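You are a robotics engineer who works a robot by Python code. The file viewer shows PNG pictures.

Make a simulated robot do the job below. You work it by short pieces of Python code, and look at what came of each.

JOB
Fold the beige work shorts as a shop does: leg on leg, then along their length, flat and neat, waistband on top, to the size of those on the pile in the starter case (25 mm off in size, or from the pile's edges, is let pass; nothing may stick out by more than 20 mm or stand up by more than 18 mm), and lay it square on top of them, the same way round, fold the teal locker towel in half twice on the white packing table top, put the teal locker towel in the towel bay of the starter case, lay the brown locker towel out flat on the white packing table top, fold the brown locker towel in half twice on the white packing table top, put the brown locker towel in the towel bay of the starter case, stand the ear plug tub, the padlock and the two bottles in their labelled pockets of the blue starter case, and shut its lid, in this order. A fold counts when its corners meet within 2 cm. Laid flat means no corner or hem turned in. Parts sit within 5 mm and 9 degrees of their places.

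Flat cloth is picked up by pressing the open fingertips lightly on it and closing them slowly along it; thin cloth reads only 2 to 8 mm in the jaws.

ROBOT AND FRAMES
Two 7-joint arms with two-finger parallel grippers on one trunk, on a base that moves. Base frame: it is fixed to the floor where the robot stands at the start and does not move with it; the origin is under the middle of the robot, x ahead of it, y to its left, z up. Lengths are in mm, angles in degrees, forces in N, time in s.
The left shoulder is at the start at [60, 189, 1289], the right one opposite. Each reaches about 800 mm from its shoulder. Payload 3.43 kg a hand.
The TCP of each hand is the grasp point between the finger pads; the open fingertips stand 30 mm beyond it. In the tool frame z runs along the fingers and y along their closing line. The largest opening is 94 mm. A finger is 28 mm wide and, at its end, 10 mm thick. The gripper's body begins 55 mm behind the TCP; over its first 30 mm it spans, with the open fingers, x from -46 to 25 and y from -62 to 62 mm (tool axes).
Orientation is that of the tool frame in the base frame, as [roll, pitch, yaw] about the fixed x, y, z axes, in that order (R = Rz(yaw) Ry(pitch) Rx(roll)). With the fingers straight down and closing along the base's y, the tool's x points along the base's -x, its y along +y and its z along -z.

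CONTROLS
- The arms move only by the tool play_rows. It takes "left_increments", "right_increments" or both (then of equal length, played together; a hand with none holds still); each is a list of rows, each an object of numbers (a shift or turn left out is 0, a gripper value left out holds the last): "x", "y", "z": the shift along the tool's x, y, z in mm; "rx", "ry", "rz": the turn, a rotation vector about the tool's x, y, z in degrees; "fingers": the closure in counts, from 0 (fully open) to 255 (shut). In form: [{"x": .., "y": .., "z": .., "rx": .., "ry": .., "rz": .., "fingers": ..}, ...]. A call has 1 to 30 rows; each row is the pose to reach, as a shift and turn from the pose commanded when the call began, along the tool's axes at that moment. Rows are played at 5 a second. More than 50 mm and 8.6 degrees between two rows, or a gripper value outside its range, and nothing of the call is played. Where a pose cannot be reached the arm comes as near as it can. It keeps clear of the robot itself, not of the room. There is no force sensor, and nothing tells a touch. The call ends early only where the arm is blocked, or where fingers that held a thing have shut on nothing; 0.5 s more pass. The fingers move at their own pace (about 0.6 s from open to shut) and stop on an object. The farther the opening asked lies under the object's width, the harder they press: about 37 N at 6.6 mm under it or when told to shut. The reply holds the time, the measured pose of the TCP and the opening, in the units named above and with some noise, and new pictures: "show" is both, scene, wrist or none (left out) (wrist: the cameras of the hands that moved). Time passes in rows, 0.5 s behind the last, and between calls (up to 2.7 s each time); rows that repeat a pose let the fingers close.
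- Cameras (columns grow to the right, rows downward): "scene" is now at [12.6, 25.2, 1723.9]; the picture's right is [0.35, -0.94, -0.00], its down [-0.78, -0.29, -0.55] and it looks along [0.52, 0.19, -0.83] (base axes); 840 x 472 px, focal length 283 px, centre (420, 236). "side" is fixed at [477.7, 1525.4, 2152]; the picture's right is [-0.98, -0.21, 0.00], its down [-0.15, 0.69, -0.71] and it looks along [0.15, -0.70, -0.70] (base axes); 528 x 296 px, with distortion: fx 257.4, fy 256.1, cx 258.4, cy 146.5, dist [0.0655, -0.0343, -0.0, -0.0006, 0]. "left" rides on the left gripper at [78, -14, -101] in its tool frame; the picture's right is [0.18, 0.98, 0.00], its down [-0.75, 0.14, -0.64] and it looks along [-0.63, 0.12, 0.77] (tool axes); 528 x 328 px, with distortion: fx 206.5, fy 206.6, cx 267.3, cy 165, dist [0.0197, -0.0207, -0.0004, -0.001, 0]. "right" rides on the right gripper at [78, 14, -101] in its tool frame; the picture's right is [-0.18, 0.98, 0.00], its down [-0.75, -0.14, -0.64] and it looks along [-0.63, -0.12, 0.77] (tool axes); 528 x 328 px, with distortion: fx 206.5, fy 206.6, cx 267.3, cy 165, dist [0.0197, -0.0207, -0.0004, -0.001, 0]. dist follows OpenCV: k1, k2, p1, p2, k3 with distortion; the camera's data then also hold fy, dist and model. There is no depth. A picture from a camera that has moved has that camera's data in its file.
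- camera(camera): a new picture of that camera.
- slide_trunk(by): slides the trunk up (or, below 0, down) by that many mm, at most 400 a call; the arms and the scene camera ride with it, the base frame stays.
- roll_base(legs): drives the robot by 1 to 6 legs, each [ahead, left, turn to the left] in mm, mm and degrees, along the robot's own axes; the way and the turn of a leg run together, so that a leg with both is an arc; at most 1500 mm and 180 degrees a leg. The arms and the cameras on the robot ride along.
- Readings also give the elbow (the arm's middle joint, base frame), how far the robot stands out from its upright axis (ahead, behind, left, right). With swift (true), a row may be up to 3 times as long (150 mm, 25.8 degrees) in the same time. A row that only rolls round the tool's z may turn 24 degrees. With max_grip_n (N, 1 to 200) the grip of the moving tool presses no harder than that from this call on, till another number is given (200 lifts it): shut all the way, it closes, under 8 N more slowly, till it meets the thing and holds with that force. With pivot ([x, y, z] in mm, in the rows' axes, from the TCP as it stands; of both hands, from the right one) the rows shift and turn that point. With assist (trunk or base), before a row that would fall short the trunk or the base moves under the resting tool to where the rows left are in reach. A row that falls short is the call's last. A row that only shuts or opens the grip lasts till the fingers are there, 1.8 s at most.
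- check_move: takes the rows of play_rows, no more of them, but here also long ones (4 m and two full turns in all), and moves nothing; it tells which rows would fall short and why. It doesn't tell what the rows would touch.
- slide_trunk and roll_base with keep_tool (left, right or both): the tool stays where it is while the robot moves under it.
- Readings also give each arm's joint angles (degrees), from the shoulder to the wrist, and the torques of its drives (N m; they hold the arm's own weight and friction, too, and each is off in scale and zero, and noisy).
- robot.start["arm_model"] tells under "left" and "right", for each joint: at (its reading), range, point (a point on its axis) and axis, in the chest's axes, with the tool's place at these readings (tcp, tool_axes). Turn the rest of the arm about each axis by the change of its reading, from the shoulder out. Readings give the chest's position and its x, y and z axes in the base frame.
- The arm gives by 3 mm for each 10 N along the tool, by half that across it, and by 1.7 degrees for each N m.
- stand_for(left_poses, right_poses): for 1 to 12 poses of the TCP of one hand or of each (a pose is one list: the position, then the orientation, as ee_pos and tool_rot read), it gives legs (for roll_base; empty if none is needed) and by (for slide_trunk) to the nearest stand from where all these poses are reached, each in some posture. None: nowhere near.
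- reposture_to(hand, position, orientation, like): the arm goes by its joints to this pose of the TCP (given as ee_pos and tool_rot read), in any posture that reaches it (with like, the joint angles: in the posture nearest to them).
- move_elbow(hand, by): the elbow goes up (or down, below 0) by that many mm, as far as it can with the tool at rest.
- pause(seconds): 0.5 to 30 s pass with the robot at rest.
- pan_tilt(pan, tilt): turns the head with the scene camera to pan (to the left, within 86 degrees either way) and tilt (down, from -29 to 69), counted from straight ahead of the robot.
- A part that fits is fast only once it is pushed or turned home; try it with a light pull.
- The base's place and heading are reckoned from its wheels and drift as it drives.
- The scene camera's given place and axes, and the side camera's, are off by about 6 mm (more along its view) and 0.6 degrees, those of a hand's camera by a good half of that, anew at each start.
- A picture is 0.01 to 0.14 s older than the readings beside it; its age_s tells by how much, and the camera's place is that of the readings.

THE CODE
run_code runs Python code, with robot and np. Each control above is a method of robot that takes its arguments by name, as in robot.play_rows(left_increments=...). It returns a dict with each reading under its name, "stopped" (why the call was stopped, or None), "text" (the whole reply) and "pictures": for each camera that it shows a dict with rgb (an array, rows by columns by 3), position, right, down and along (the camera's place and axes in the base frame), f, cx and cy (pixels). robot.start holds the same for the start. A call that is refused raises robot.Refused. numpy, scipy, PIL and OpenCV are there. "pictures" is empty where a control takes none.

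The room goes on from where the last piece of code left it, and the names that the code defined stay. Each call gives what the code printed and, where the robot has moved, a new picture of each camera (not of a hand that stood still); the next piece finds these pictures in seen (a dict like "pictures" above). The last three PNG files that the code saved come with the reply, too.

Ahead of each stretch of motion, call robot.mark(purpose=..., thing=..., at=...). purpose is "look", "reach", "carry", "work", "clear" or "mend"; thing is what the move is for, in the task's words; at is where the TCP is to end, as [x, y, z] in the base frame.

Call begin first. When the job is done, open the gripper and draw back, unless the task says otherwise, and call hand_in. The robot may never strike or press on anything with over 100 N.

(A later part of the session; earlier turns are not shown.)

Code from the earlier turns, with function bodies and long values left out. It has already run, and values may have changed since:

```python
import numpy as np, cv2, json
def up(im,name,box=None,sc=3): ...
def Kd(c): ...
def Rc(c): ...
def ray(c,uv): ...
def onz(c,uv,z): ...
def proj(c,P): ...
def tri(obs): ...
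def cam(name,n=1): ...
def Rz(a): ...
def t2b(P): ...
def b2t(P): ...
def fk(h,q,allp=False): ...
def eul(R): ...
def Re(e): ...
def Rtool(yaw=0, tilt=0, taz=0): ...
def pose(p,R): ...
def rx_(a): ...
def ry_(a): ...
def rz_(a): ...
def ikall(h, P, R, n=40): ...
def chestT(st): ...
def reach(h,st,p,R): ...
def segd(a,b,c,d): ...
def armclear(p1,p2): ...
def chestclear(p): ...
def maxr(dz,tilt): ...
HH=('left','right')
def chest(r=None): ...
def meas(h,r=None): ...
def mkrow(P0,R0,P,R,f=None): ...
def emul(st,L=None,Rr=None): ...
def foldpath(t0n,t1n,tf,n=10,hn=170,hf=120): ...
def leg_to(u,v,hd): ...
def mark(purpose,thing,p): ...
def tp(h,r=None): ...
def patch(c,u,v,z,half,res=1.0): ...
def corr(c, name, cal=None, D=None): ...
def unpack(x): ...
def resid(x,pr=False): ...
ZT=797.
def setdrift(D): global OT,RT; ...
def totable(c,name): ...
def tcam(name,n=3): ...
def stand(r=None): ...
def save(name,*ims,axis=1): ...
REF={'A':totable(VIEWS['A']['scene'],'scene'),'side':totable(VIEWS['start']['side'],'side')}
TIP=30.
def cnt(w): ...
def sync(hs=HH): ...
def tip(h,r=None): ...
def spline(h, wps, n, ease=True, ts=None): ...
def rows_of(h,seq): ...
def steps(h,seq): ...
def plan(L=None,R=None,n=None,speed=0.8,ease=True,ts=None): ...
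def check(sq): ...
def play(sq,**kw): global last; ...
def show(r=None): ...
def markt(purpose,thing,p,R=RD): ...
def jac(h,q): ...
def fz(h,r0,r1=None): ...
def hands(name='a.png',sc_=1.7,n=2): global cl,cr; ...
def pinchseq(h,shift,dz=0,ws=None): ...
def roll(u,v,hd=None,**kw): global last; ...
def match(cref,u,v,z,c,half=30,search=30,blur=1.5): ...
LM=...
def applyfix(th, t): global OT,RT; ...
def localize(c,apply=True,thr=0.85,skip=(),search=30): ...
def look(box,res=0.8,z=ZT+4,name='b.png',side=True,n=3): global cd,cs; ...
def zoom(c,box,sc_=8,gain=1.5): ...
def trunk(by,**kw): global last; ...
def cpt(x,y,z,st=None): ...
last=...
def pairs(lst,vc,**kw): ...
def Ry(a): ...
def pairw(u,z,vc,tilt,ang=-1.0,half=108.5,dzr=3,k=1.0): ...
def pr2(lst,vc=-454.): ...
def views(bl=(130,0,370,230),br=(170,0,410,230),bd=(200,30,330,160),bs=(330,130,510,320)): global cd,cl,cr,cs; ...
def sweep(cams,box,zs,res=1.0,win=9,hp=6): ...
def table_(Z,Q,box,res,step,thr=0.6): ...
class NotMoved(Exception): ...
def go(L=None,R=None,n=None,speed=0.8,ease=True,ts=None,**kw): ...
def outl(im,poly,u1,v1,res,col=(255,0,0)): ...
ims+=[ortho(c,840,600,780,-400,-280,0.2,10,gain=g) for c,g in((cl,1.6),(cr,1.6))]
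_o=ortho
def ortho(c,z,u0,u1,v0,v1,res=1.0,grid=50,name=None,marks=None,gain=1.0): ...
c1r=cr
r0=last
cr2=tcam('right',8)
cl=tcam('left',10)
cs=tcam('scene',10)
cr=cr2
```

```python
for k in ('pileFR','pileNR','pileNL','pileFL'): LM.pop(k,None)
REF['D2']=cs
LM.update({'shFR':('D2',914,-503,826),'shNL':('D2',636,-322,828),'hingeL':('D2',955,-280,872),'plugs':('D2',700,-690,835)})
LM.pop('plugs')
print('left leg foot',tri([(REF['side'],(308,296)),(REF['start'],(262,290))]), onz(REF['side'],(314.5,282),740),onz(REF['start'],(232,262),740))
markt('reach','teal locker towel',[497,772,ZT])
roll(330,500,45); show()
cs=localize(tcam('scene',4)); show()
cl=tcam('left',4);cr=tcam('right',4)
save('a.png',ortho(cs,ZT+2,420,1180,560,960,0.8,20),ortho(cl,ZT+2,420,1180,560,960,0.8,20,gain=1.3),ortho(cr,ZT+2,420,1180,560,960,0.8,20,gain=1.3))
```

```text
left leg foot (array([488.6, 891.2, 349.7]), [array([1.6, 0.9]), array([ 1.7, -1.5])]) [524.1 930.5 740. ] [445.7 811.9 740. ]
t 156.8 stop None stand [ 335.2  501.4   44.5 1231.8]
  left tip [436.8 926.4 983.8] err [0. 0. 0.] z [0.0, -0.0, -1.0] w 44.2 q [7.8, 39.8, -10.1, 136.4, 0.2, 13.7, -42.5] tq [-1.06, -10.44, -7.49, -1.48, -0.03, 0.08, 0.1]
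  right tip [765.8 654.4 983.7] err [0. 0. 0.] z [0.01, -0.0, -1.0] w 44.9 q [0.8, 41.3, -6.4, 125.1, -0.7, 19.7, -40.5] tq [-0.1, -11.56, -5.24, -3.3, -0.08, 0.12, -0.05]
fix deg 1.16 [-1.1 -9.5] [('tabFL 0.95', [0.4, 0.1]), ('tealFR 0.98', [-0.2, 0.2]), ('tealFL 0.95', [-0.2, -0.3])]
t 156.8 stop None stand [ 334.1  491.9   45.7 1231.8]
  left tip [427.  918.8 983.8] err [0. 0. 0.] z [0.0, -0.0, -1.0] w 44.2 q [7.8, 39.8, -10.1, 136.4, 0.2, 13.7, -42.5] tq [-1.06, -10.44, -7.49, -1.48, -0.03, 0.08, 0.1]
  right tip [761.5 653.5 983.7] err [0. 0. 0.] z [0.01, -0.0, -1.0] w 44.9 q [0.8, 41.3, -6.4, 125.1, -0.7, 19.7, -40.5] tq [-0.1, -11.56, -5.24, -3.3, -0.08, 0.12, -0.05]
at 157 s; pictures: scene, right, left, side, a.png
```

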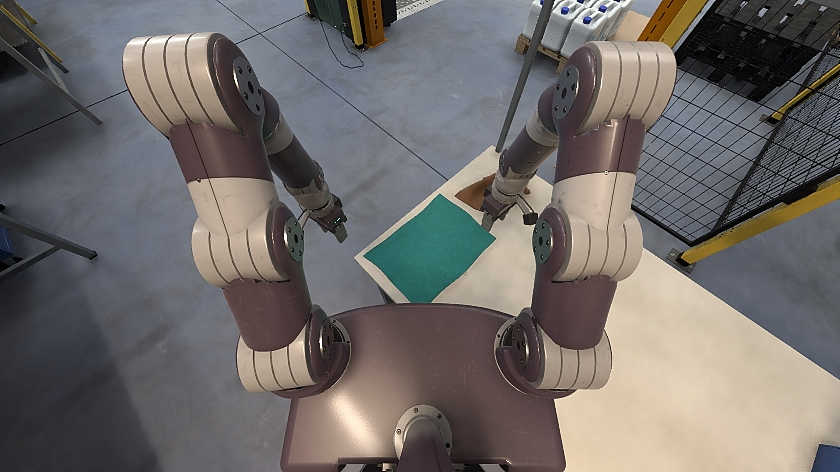

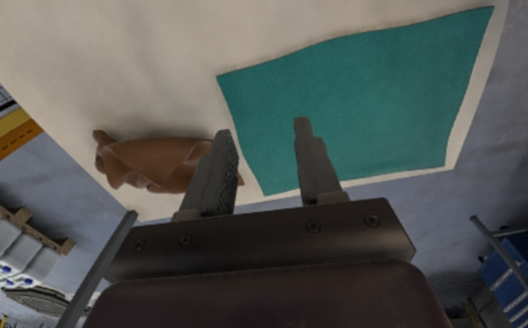

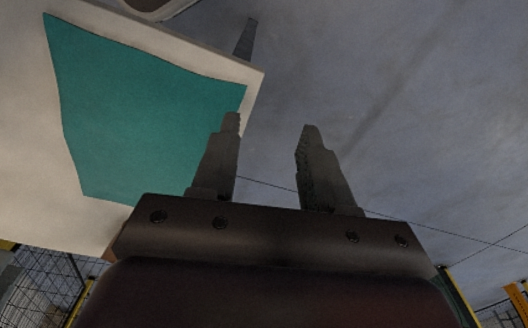

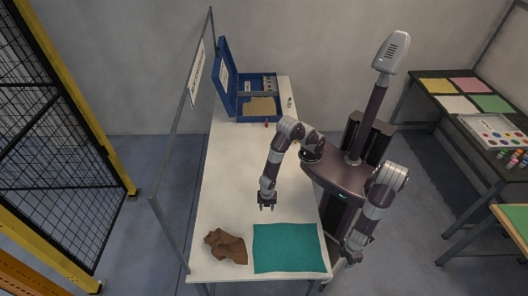

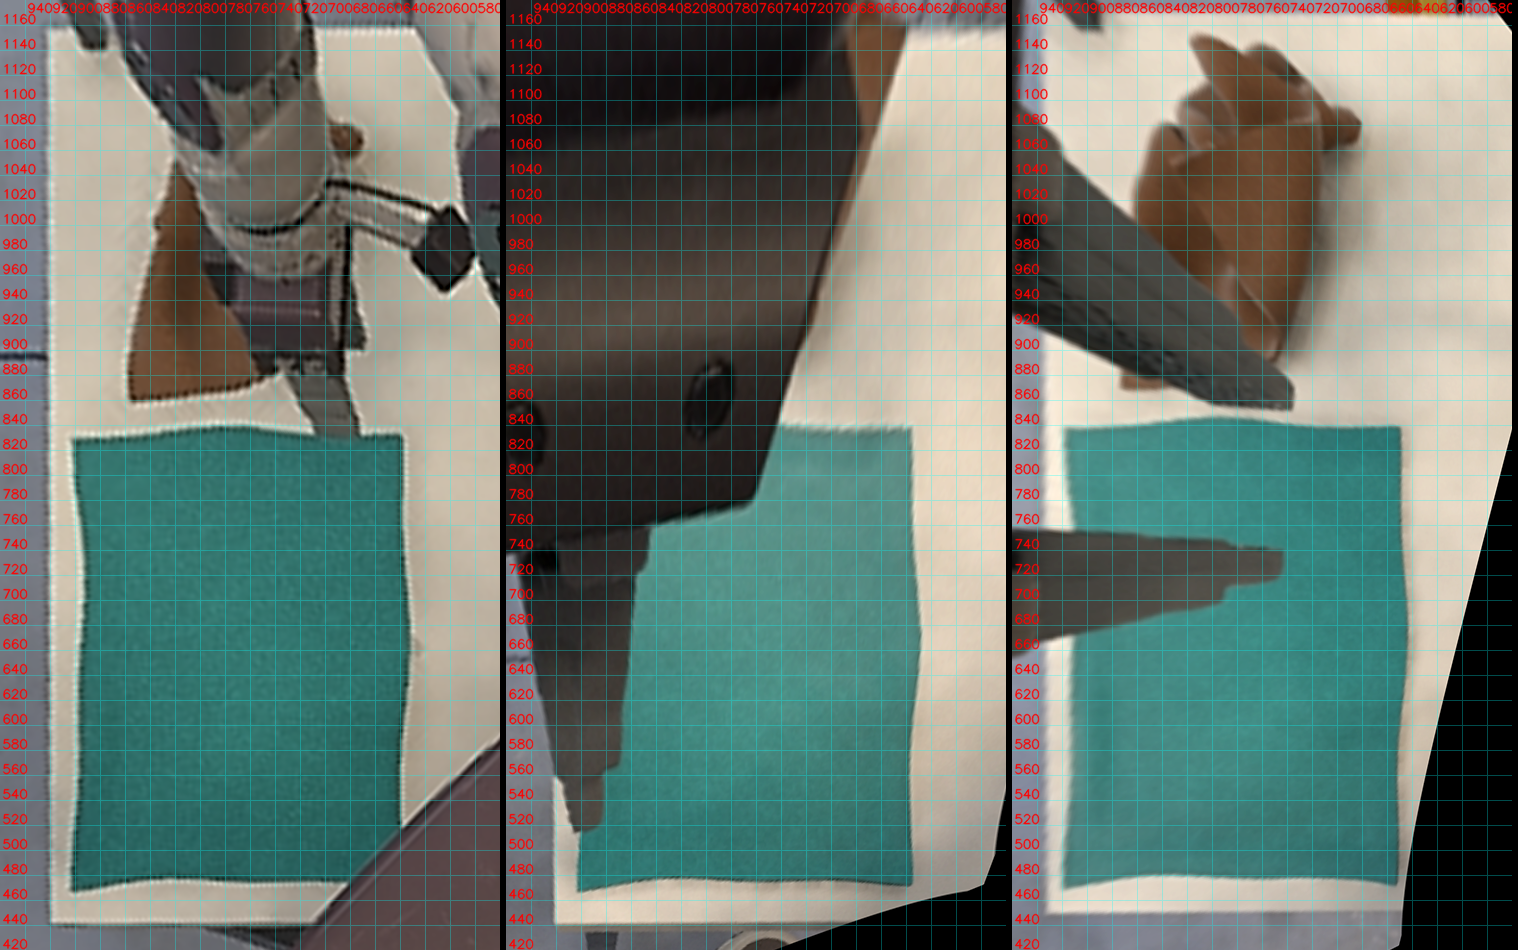

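```python
REF['E']=cs
markt('reach','teal locker towel',[505,771,ZT])
go([([480,820,900],Rtool(4),46),([505,771,826],Rtool(0),46)],[([795,735,905],Rtool(25),46),([808,771,830],Rtool(0),46)],speed=0.85); show()
cl=tcam('left',4);cr=tcam('right',4)
save('a.png',ortho(cl,ZT+2,440,700,600,940,0.4,20,gain=1.3),ortho(cr,ZT+6,700,960,600,940,0.4,20,gain=1.3))
# fingertip midpoints as the cameras see them, in the plane of the tips
for h,c,a,b in (('left',cl,(237.5,112),(303.5,125)),('right',cr,(229.5,129),(295,117))):
    print(h,tip(h),onz(c,a,tip(h)[2]),onz(c,b,tip(h)[2]))
save('b.png',zoom(cl,(200,90,340,170),6),zoom(cr,(200,90,340,170),6))
```

```text
t 161.3 stop None stand [ 334.3  491.5   45.6 1234.1]
  left tip [505.6 769.8 826. ] err [ 0.6 -1.2  0. ] z [-0.0, 0.01, -1.0] w 44.2 q [-24.7, 30.4, 61.6, 86.3, -12.4, 1.8, -8.5] tq [-0.82, -10.18, -8.32, -0.21, -0.02, 0.1, 0.07]
  right tip [809.6 770.2 829.7] err [ 1.6 -0.8 -0.3] z [0.0, -0.0, -1.0] w 44.9 q [-5.5, 80.0, -12.8, 85.8, -0.1, 26.9, 51.2] tq [-0.47, -16.69, -7.27, -3.55, -0.11, 0.02, 0.0]
left [505.6 769.8 826. ] [494.9 746.9 826. ] [496.5 794.7 826. ]
right [809.6 770.2 829.7] [799.9 744.7 829.7] [799.  791.7 829.7]
at 161 s; pictures: scene, right, left, side, a.png, b.png
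```

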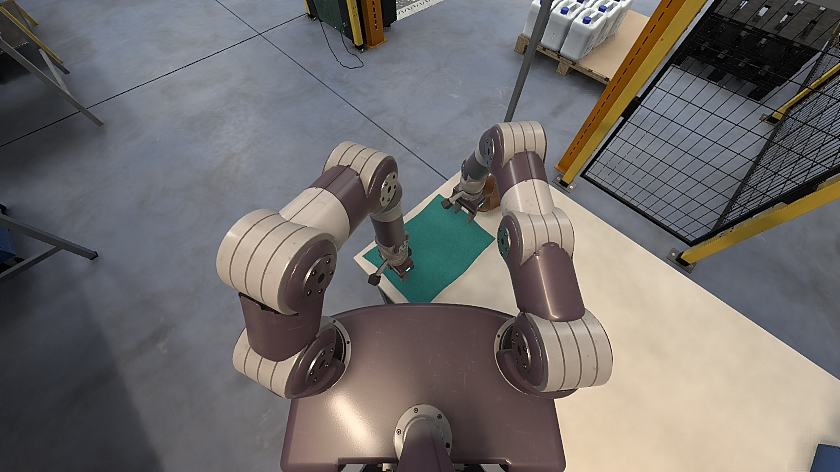

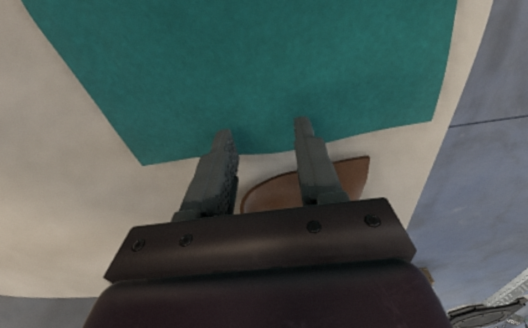

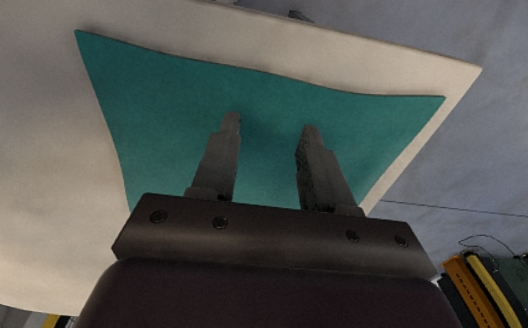

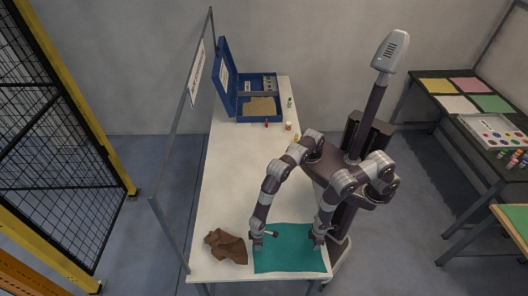

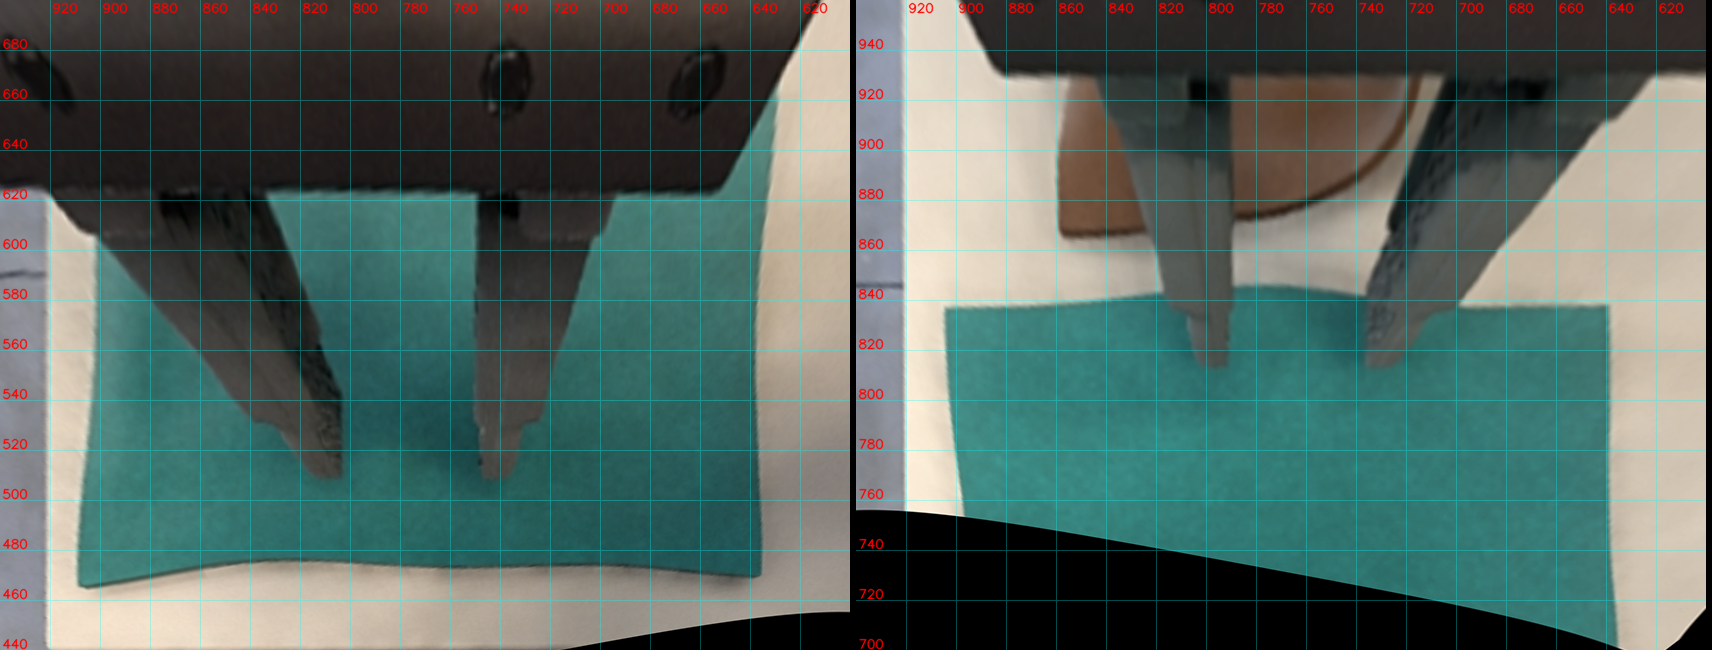

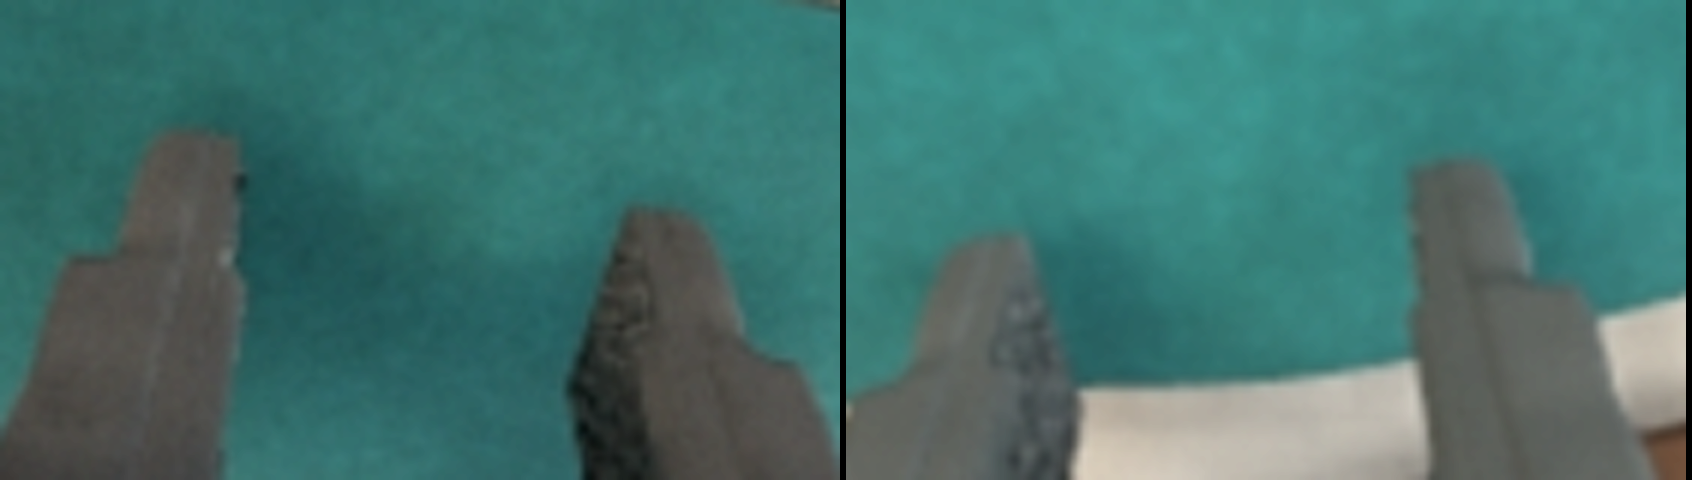

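```python
import inspect
show()
print(stand())
```

```text
t 161.3 stop None stand [ 334.3  491.5   45.6 1234.1]
  left tip [505.6 769.8 826. ] err [ 0.6 -1.2  0. ] z [-0.0, 0.01, -1.0] w 44.2 q [-24.7, 30.4, 61.6, 86.3, -12.4, 1.8, -8.5] tq [-0.82, -10.18, -8.32, -0.21, -0.02, 0.1, 0.07]
  right tip [809.6 770.2 829.7] err [ 1.6 -0.8 -0.3] z [0.0, -0.0, -1.0] w 44.9 q [-5.5, 80.0, -12.8, 85.8, -0.1, 26.9, 51.2] tq [-0.47, -16.69, -7.27, -3.55, -0.11, 0.02, 0.0]
[ 334.3  491.5   45.6 1234.1]
at 161 s; pictures: none, as the robot has not moved
```

```python
cs=tcam('scene',3); cd=tcam('side',4)
save('a.png',up(cs['rgb'],1.8) if 'up' in globals() else cs['rgb'])
save('b.png',ortho(cs,ZT+2,400,1200,300,1000,1.0,50),ortho(cd,ZT+2,400,1200,300,1000,1.0,50))
cl=tcam('left',2);cr=tcam('right',2)
save('c.png',up(cl['rgb'],1.7),up(cr['rgb'],1.7))
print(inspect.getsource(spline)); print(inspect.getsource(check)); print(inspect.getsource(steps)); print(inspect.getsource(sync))
```

```text
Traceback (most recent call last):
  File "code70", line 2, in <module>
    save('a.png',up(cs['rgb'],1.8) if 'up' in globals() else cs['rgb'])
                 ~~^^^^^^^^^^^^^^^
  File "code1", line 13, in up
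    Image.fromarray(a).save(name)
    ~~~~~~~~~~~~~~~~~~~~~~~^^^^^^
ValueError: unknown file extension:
at 161 s; pictures: none, as the robot has not moved
```

```python
def big(a,s): return cv2.resize(a,None,fx=s,fy=s,interpolation=cv2.INTER_CUBIC)
save('a.png',big(cs['rgb'],1.8))
save('b.png',ortho(cs,ZT+2,400,1200,300,1000,1.0,50),ortho(cd,ZT+2,400,1200,300,1000,1.0,50))
cl=tcam('left',2);cr=tcam('right',2)
save('c.png',big(cl['rgb'],1.7),big(cr['rgb'],1.7))
```

```text
at 161 s; pictures: a.png, b.png, c.png
```

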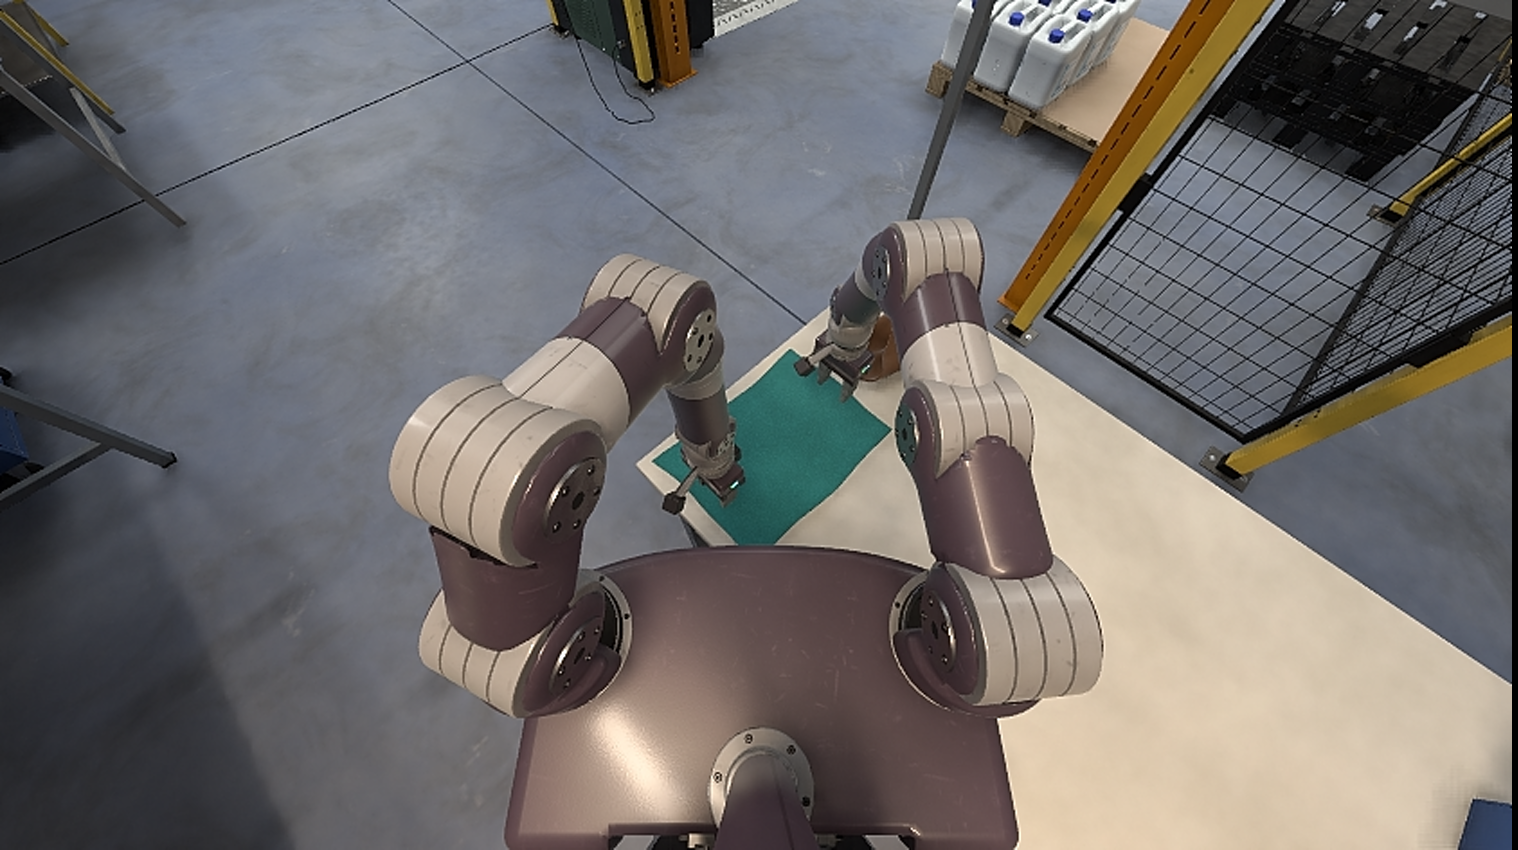

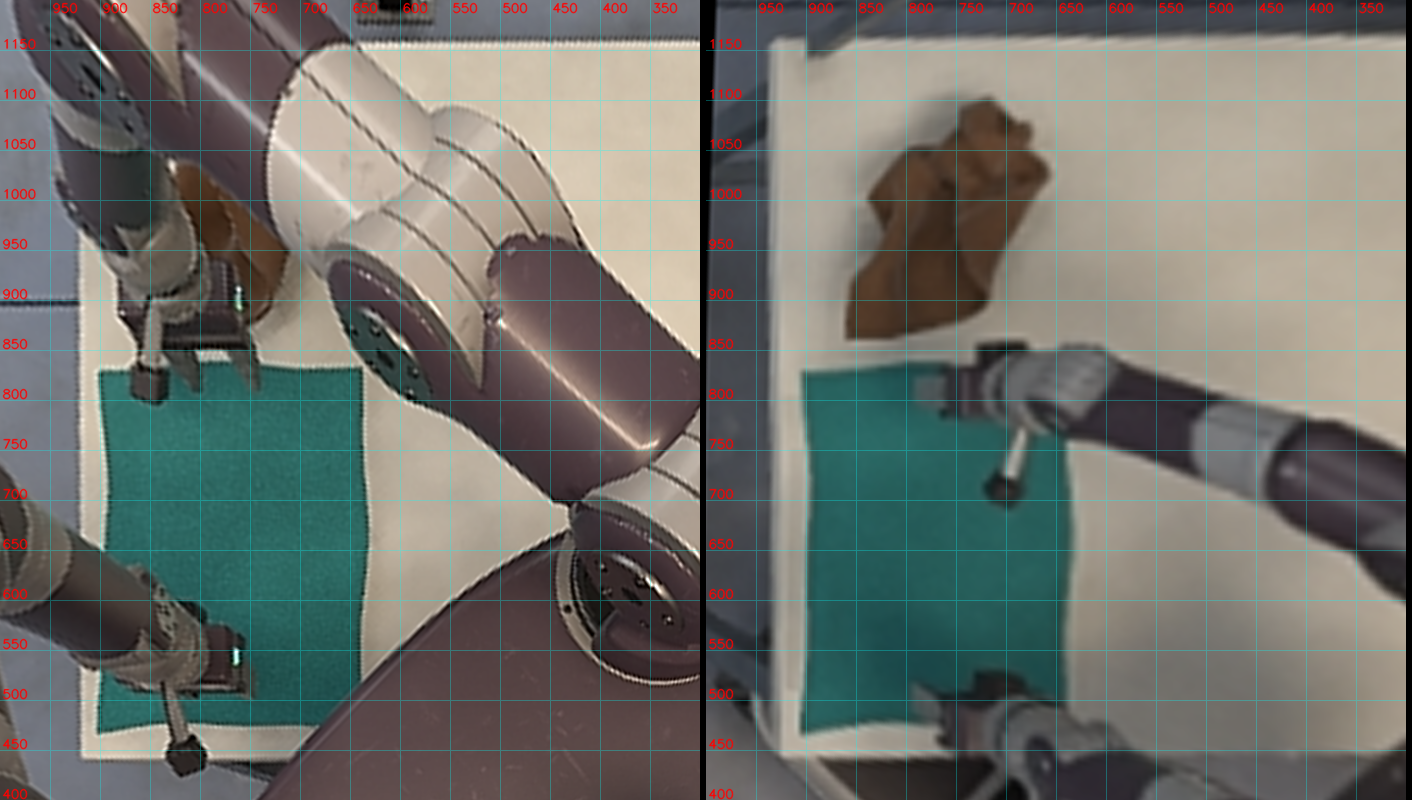

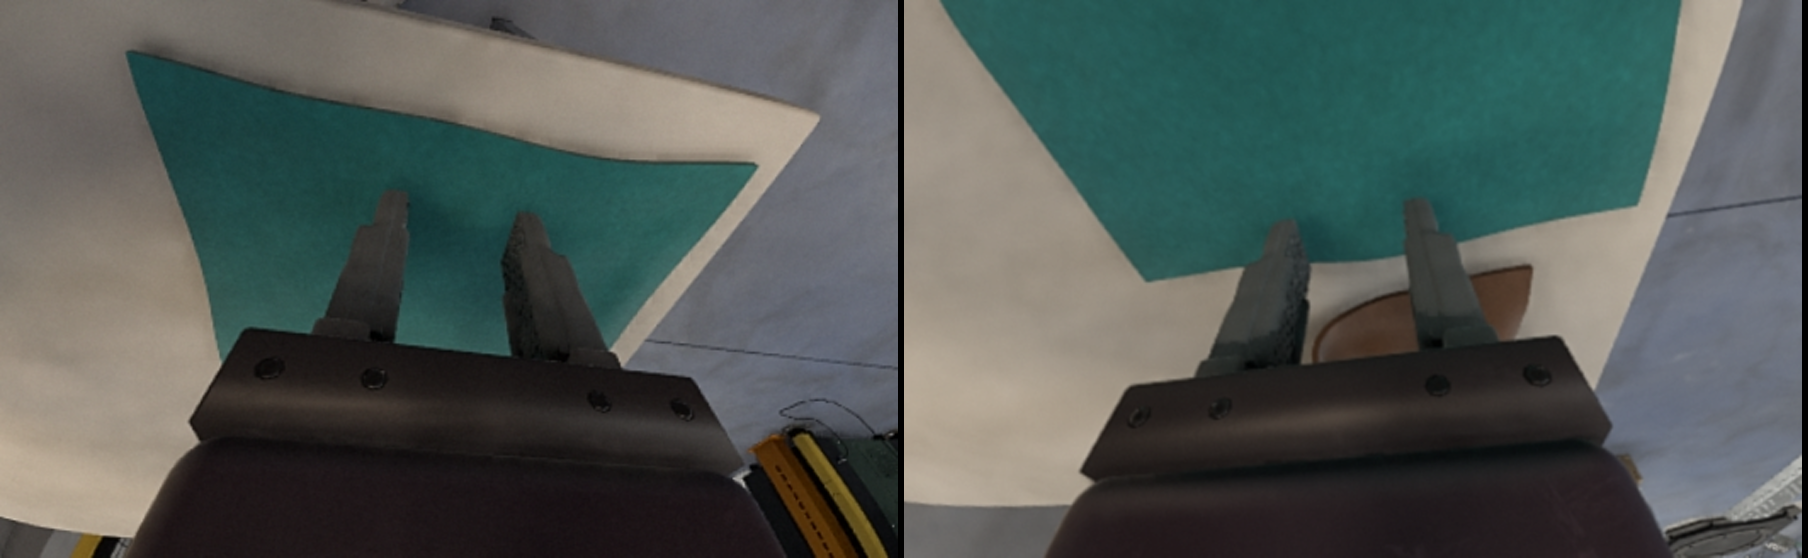

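```python
markt('reach','teal locker towel',[505,771,795])
r0=last
go([([505,771,795.5],None,None)],[([808,773.5,797.5],None,None)],n=4)
show(); print(fz('left',r0),fz('right',r0))
hands()
```

```text
t 162.5 stop None stand [ 334.2  491.5   45.6 1234.8]
  left tip [505.9 769.6 801.2] err [ 0.9 -1.4  5.7] z [0.0, 0.01, -1.0] w 43.9 q [-24.5, 34.7, 64.6, 79.4, -13.6, 1.2, -7.5] tq [-0.31, -4.35, -2.95, 1.31, 0.05, 0.18, 0.0]
  right tip [809.  772.3 804.4] err [ 1.  -1.2  6.9] z [0.0, 0.0, -1.0] w 44.9 q [-5.7, 84.6, -12.3, 80.7, -0.2, 26.7, 51.5] tq [-1.07, -9.89, -3.83, -2.01, -0.01, -0.8, 0.03]
(np.float64(23.054267032685615), [0.51, 5.83, 5.37, 1.52, 0.07, 0.08, -0.07]) (np.float64(13.0058707459322), [-0.6, 6.8, 3.44, 1.54, 0.1, -0.82, 0.03])
at 163 s; pictures: scene, right, left, side, a.png
```

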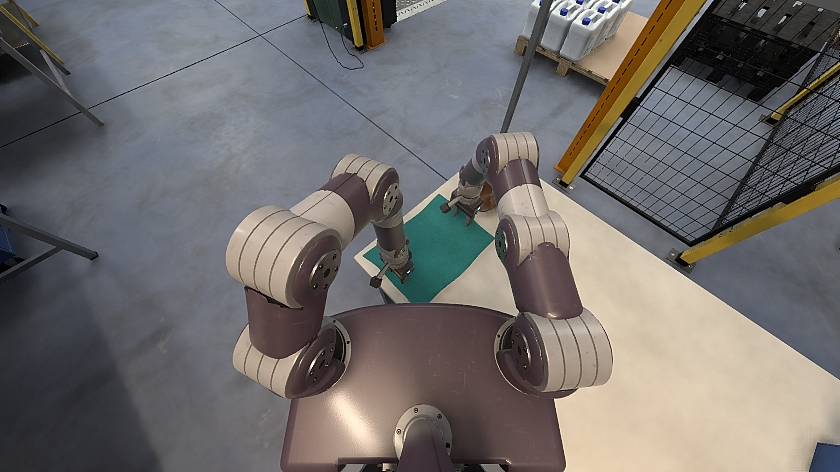

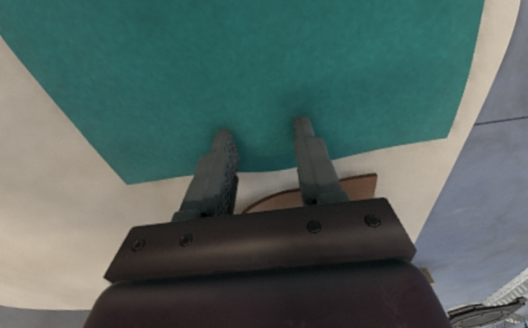

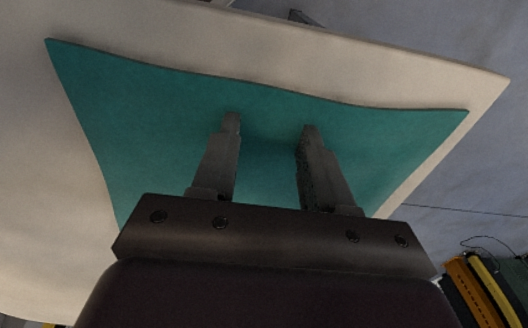

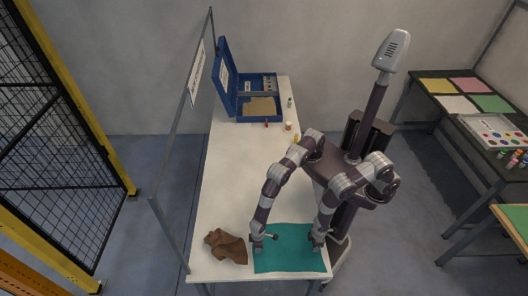

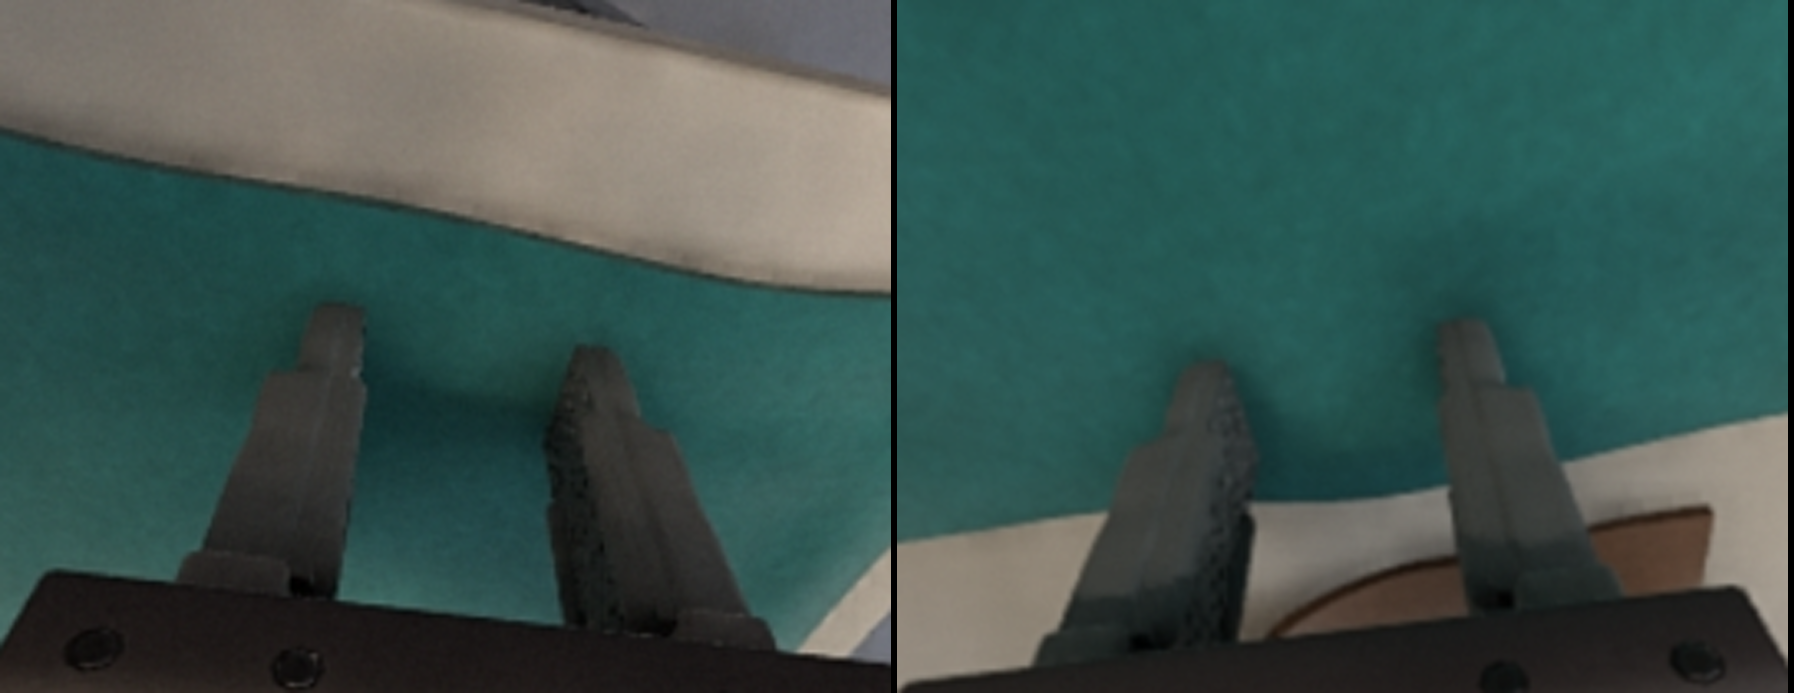

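```python
markt('work','teal locker towel',[505,771,797])
play({'left':pinchseq('left',[0,0,0],dz=2.0),'right':pinchseq('right',[0,0,0],dz=0.8)})
show(); print(fz('left',r0),fz('right',r0))
hands(); look((400,1000,550,1000),0.7)
```

```text
t 165.0 stop None stand [ 334.3  491.4   45.6 1233.9]
  left tip [505.8 769.8 801.4] err [ 0.8 -1.2  3.9] z [0.0, 0.01, -1.0] w 4.1 q [-24.4, 34.4, 64.6, 79.9, -13.5, 0.9, -7.8] tq [-0.21, -6.62, -5.23, 0.35, 0.02, 0.14, 0.01]
  right tip [809.7 774.4 804.7] err [1.7 0.9 6.4] z [0.01, 0.01, -1.0] w 4.4 q [-5.8, 84.3, -12.1, 81.0, -0.5, 26.2, 51.8] tq [-0.73, -9.78, -3.56, -1.41, -0.16, 0.19, 0.08]
(np.float64(13.685218749301372), [0.61, 3.56, 3.09, 0.56, 0.04, 0.04, -0.06]) (np.float64(13.656553699985734), [-0.26, 6.91, 3.71, 2.14, -0.05, 0.17, 0.08])
at 165 s; pictures: scene, right, left, side, a.png, b.png
```

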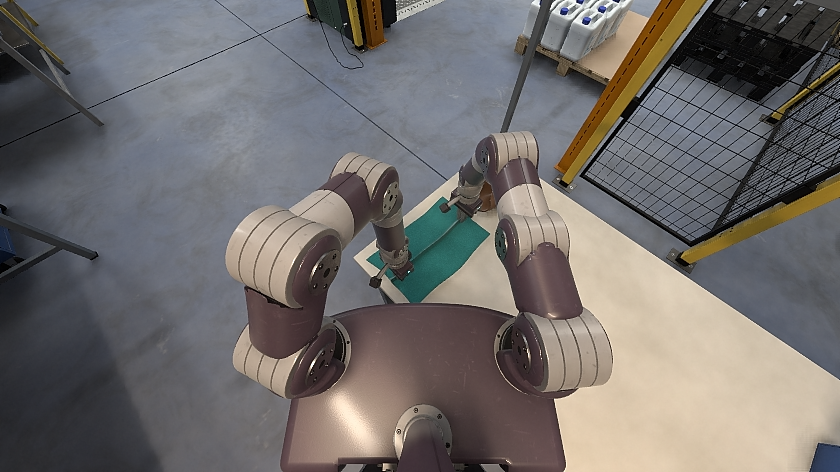

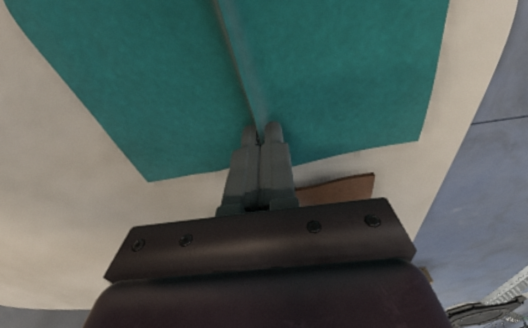

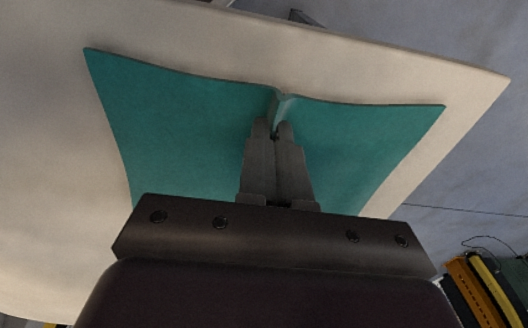

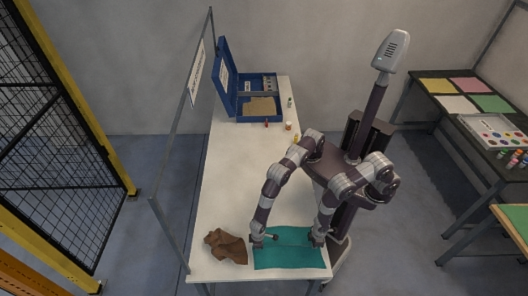

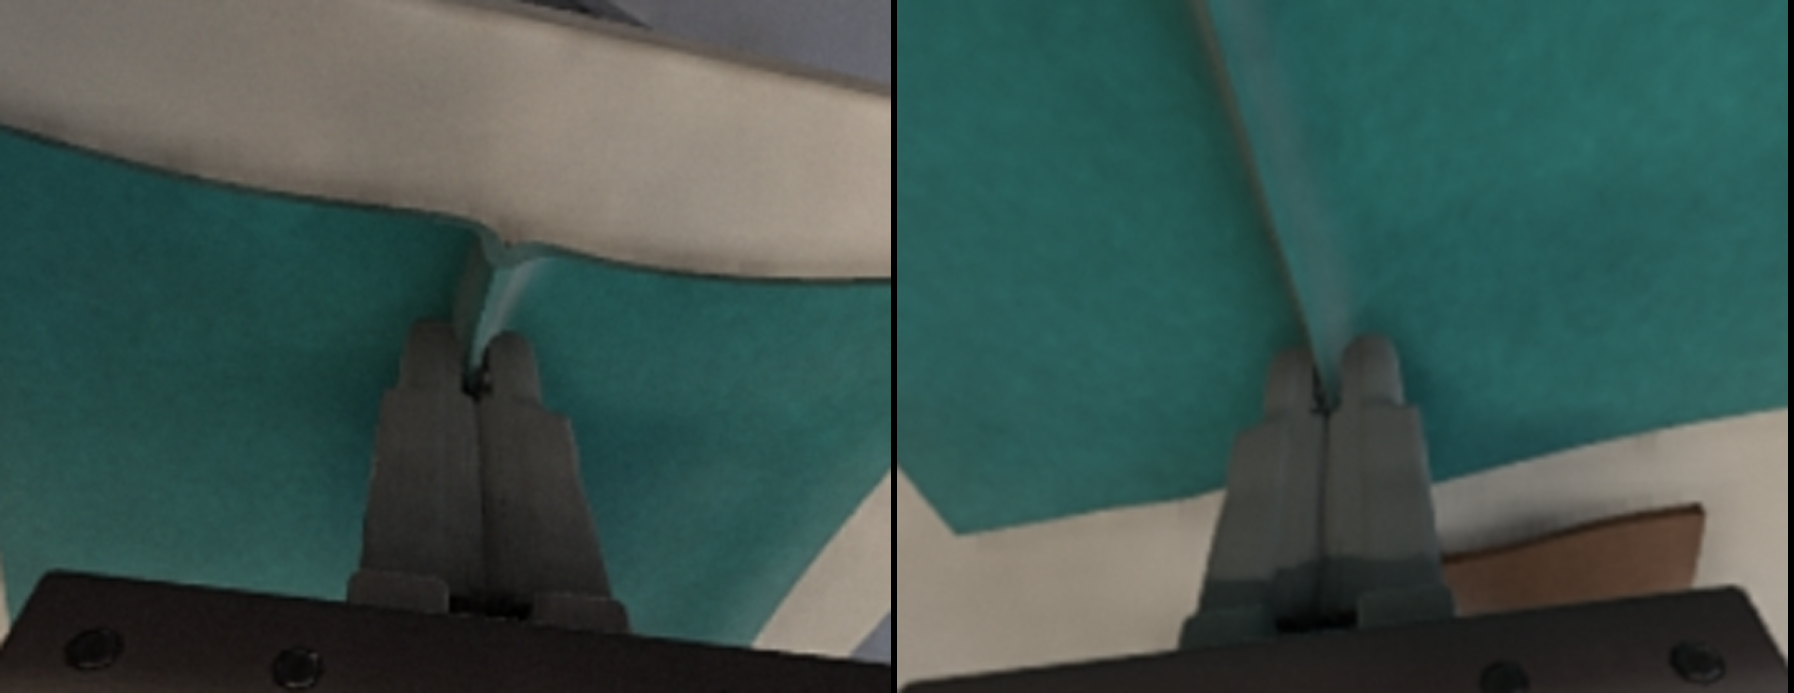

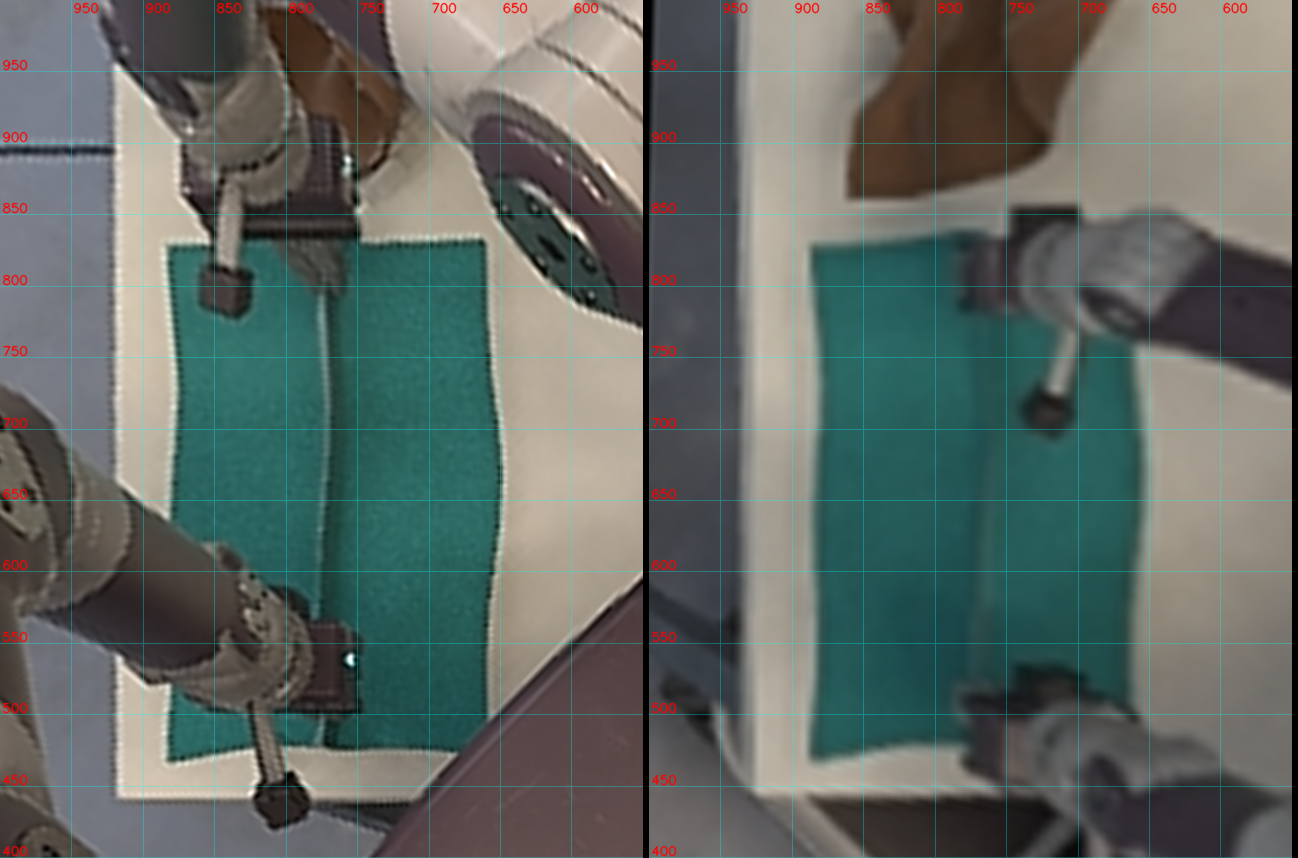

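```python
def duo(c,a,z,half,tilt=0,taz=0,dzr=3,w=None):
    # a: yaw of hands; hand line (right->left) = Rz(a)@(-1,0,0)
    d=Rz(a)@np.array([-1.,0,0]); R=Rtool(a,tilt,taz); c=np.array([c[0],c[1],z],float)
    return (c+d*half,R,w),(c-d*half+[0,0,dzr],R,w)
def unz(lst): return [x[0] for x in lst],[x[1] for x in lst]
half=151.5
c0=np.array([656.5,772.2])
c1=cpt(450,-10,0)[:2]; print(c1)
wp=[duo(c0,0,850,half),duo(c0,-4,905,half),duo((c0+c1)/2,-22,945,half),duo(c1,-44.4,955,half)]
L,R_=unz(wp)
sq=plan(L,R_,n=14); print(check(sq)); print([steps(h,sq[h]) for h in HH])
print(emul([300,330,0,1234],*[[ (w[0]-w[1][:,2]*TIP,w[1]) for w in ws] for ws in unz([duo((750,320),-90,955,half),duo((790,320),-90,930,half),duo((740,320),-90,890,half,10,0),duo((660,320),-90,840,half,20,0),duo((580,320),-90,805,half,28,0)])])['text'])
```

```text
[656.4 805.8]
every row is in reach
[np.float64(0.6232087448912057), np.float64(0.627210959379714)]
left hand would fall short: row 4, 5 (row 4: joint 3 at its end (1 is at the shoulder); short by 36.0 mm and 4.0 degrees; the last pose is in reach with the trunk moved by 50.0 mm; with assist the robot looks for a place from which the rows are in reach)
right hand would fall short: row 5 (row 5: the arm would meet the robot's body; short by 17.0 mm and 1.0 degrees; the last pose is in reach with the trunk moved by 50.0 mm; with assist the robot looks for a place from which the rows are in reach)
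at 165 s; pictures: scene, side
```

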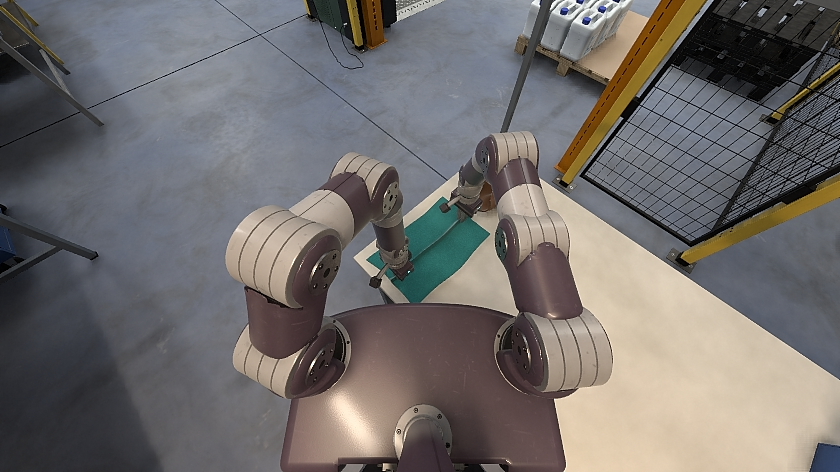

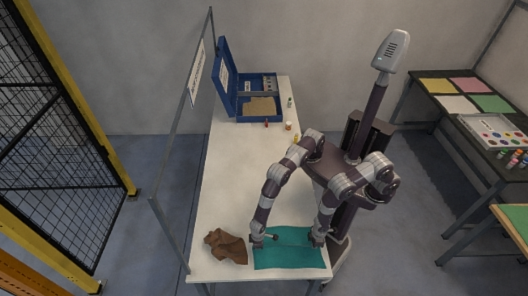

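```python
def em(st,wps):
    L,R_=unz(wps)
    return emul(st,[(w[0]-w[1][:,2]*TIP,w[1]) for w in L],[(w[0]-w[1][:,2]*TIP,w[1]) for w in R_])['text']
for cz in(1234,1280):
  for uend in (640,680,720):
    print(cz,uend,em([300,330,0,cz],[duo((800,320),-90,955,half),duo((uend+210,320),-90,925,half,10,0),duo((uend+150,320),-90,885,half,15,0),duo((uend+75,320),-90,835,half,22,0),duo((uend,320),-90,806,half,28,0)])[:330])
```

```text
1234 640 left hand would fall short: row 4, 5 (row 4: joint 3 at its end (1 is at the shoulder); short by 22.0 mm and 2.0 degrees; another posture of the arm reaches the last pose; with assist the robot looks for a place from which the rows are in reach)
right hand would fall short: row 4, 5 (row 4: joint 3 at its end (1 is at the should
1234 680 left hand would fall short: row 5 (row 5: joint 3 at its end (1 is at the shoulder); short by 81.0 mm and 6.0 degrees; another posture of the arm reaches the last pose; with assist the robot looks for a place from which the rows are in reach)
right hand would fall short: row 4, 5 (row 4: joint 3 at its end (1 is at the shoulder)
1234 720 left hand would fall short: row 5 (row 5: joint 3 at its end (1 is at the shoulder); short by 60.0 mm and 4.0 degrees; another posture of the arm reaches the last pose; with assist the robot looks for a place from which the rows are in reach)
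right hand would fall short: row 5 (row 5: joint 3, 7 at its end (1 is at the shoulder)
1280 640 left hand would fall short: row 4, 5 (row 4: joint 3 at its end (1 is at the shoulder); short by 34.0 mm and 3.0 degrees; another posture of the arm reaches the last pose; with assist the robot looks for a place from which the rows are in reach)
right hand would fall short: row 4, 5 (row 4: joint 3 at its end (1 is at the should
1280 680 left hand would fall short: row 4, 5 (row 4: joint 3 at its end (1 is at the shoulder); short by 9.0 mm and 1.0 degrees; another posture of the arm reaches the last pose; with assist the robot looks for a place from which the rows are in reach)
right hand would fall short: row 4, 5 (row 4: joint 3 at its end (1 is at the shoulde
1280 720 left hand would fall short: row 5 (row 5: joint 3 at its end (1 is at the shoulder); short by 60.0 mm and 4.0 degrees; another posture of the arm reaches the last pose; with assist the robot looks for a place from which the rows are in reach)
right hand would fall short: row 5 (row 5: joint 3, 7 at its end (1 is at the shoulder)
at 165 s; pictures: scene, side
```

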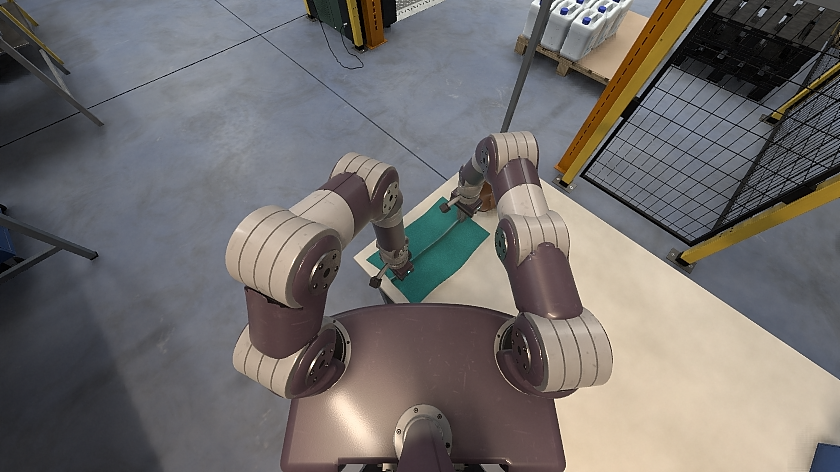

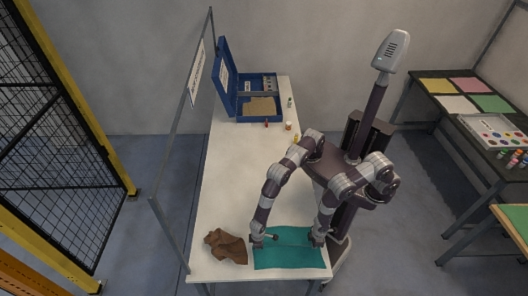

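```python
am=robot.start['arm_model']
for h in HH: print(h,am[h]['range'])
for tl in (0,10,18):
  for uend in (600,660):
    print(tl,uend,em([300,330,0,1234],[duo((750,320),-90,955,half)]+[duo((uend+210*(1-s),320),-90,925-119*s,half,tl*s,0) for s in np.linspace(0,1,8)])[:330])
```

```text
left [[-129.0, 129.0], [-18.0, 155.0], [-26.0, 95.0], [2.0, 147.0], [-164.0, 164.0], [-115.0, 55.0], [-172.0, 172.0]]
right [[-129.0, 129.0], [-18.0, 155.0], [-26.0, 95.0], [2.0, 147.0], [-164.0, 164.0], [-115.0, 55.0], [-172.0, 172.0]]
0 600 every row is in reach
0 660 every row is in reach
10 600 left hand would fall short: row 8 (row 8: joint 3 at its end (1 is at the shoulder); short by 6.0 mm and 0.0 degrees; another posture of the arm reaches the last pose; with assist the robot looks for a place from which the rows are in reach)
10 660 every row is in reach
18 600 left hand would fall short: row 7, 9 (row 7: joint 3 at its end (1 is at the shoulder); short by 6.0 mm and 1.0 degrees; another posture of the arm reaches the last pose; with assist the robot looks for a place from which the rows are in reach)
18 660 left hand would fall short: row 8 (row 8: joint 3 at its end (1 is at the shoulder); short by 9.0 mm and 1.0 degrees; another posture of the arm reaches the last pose; with assist the robot looks for a place from which the rows are in reach)
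at 165 s; pictures: scene, side
```

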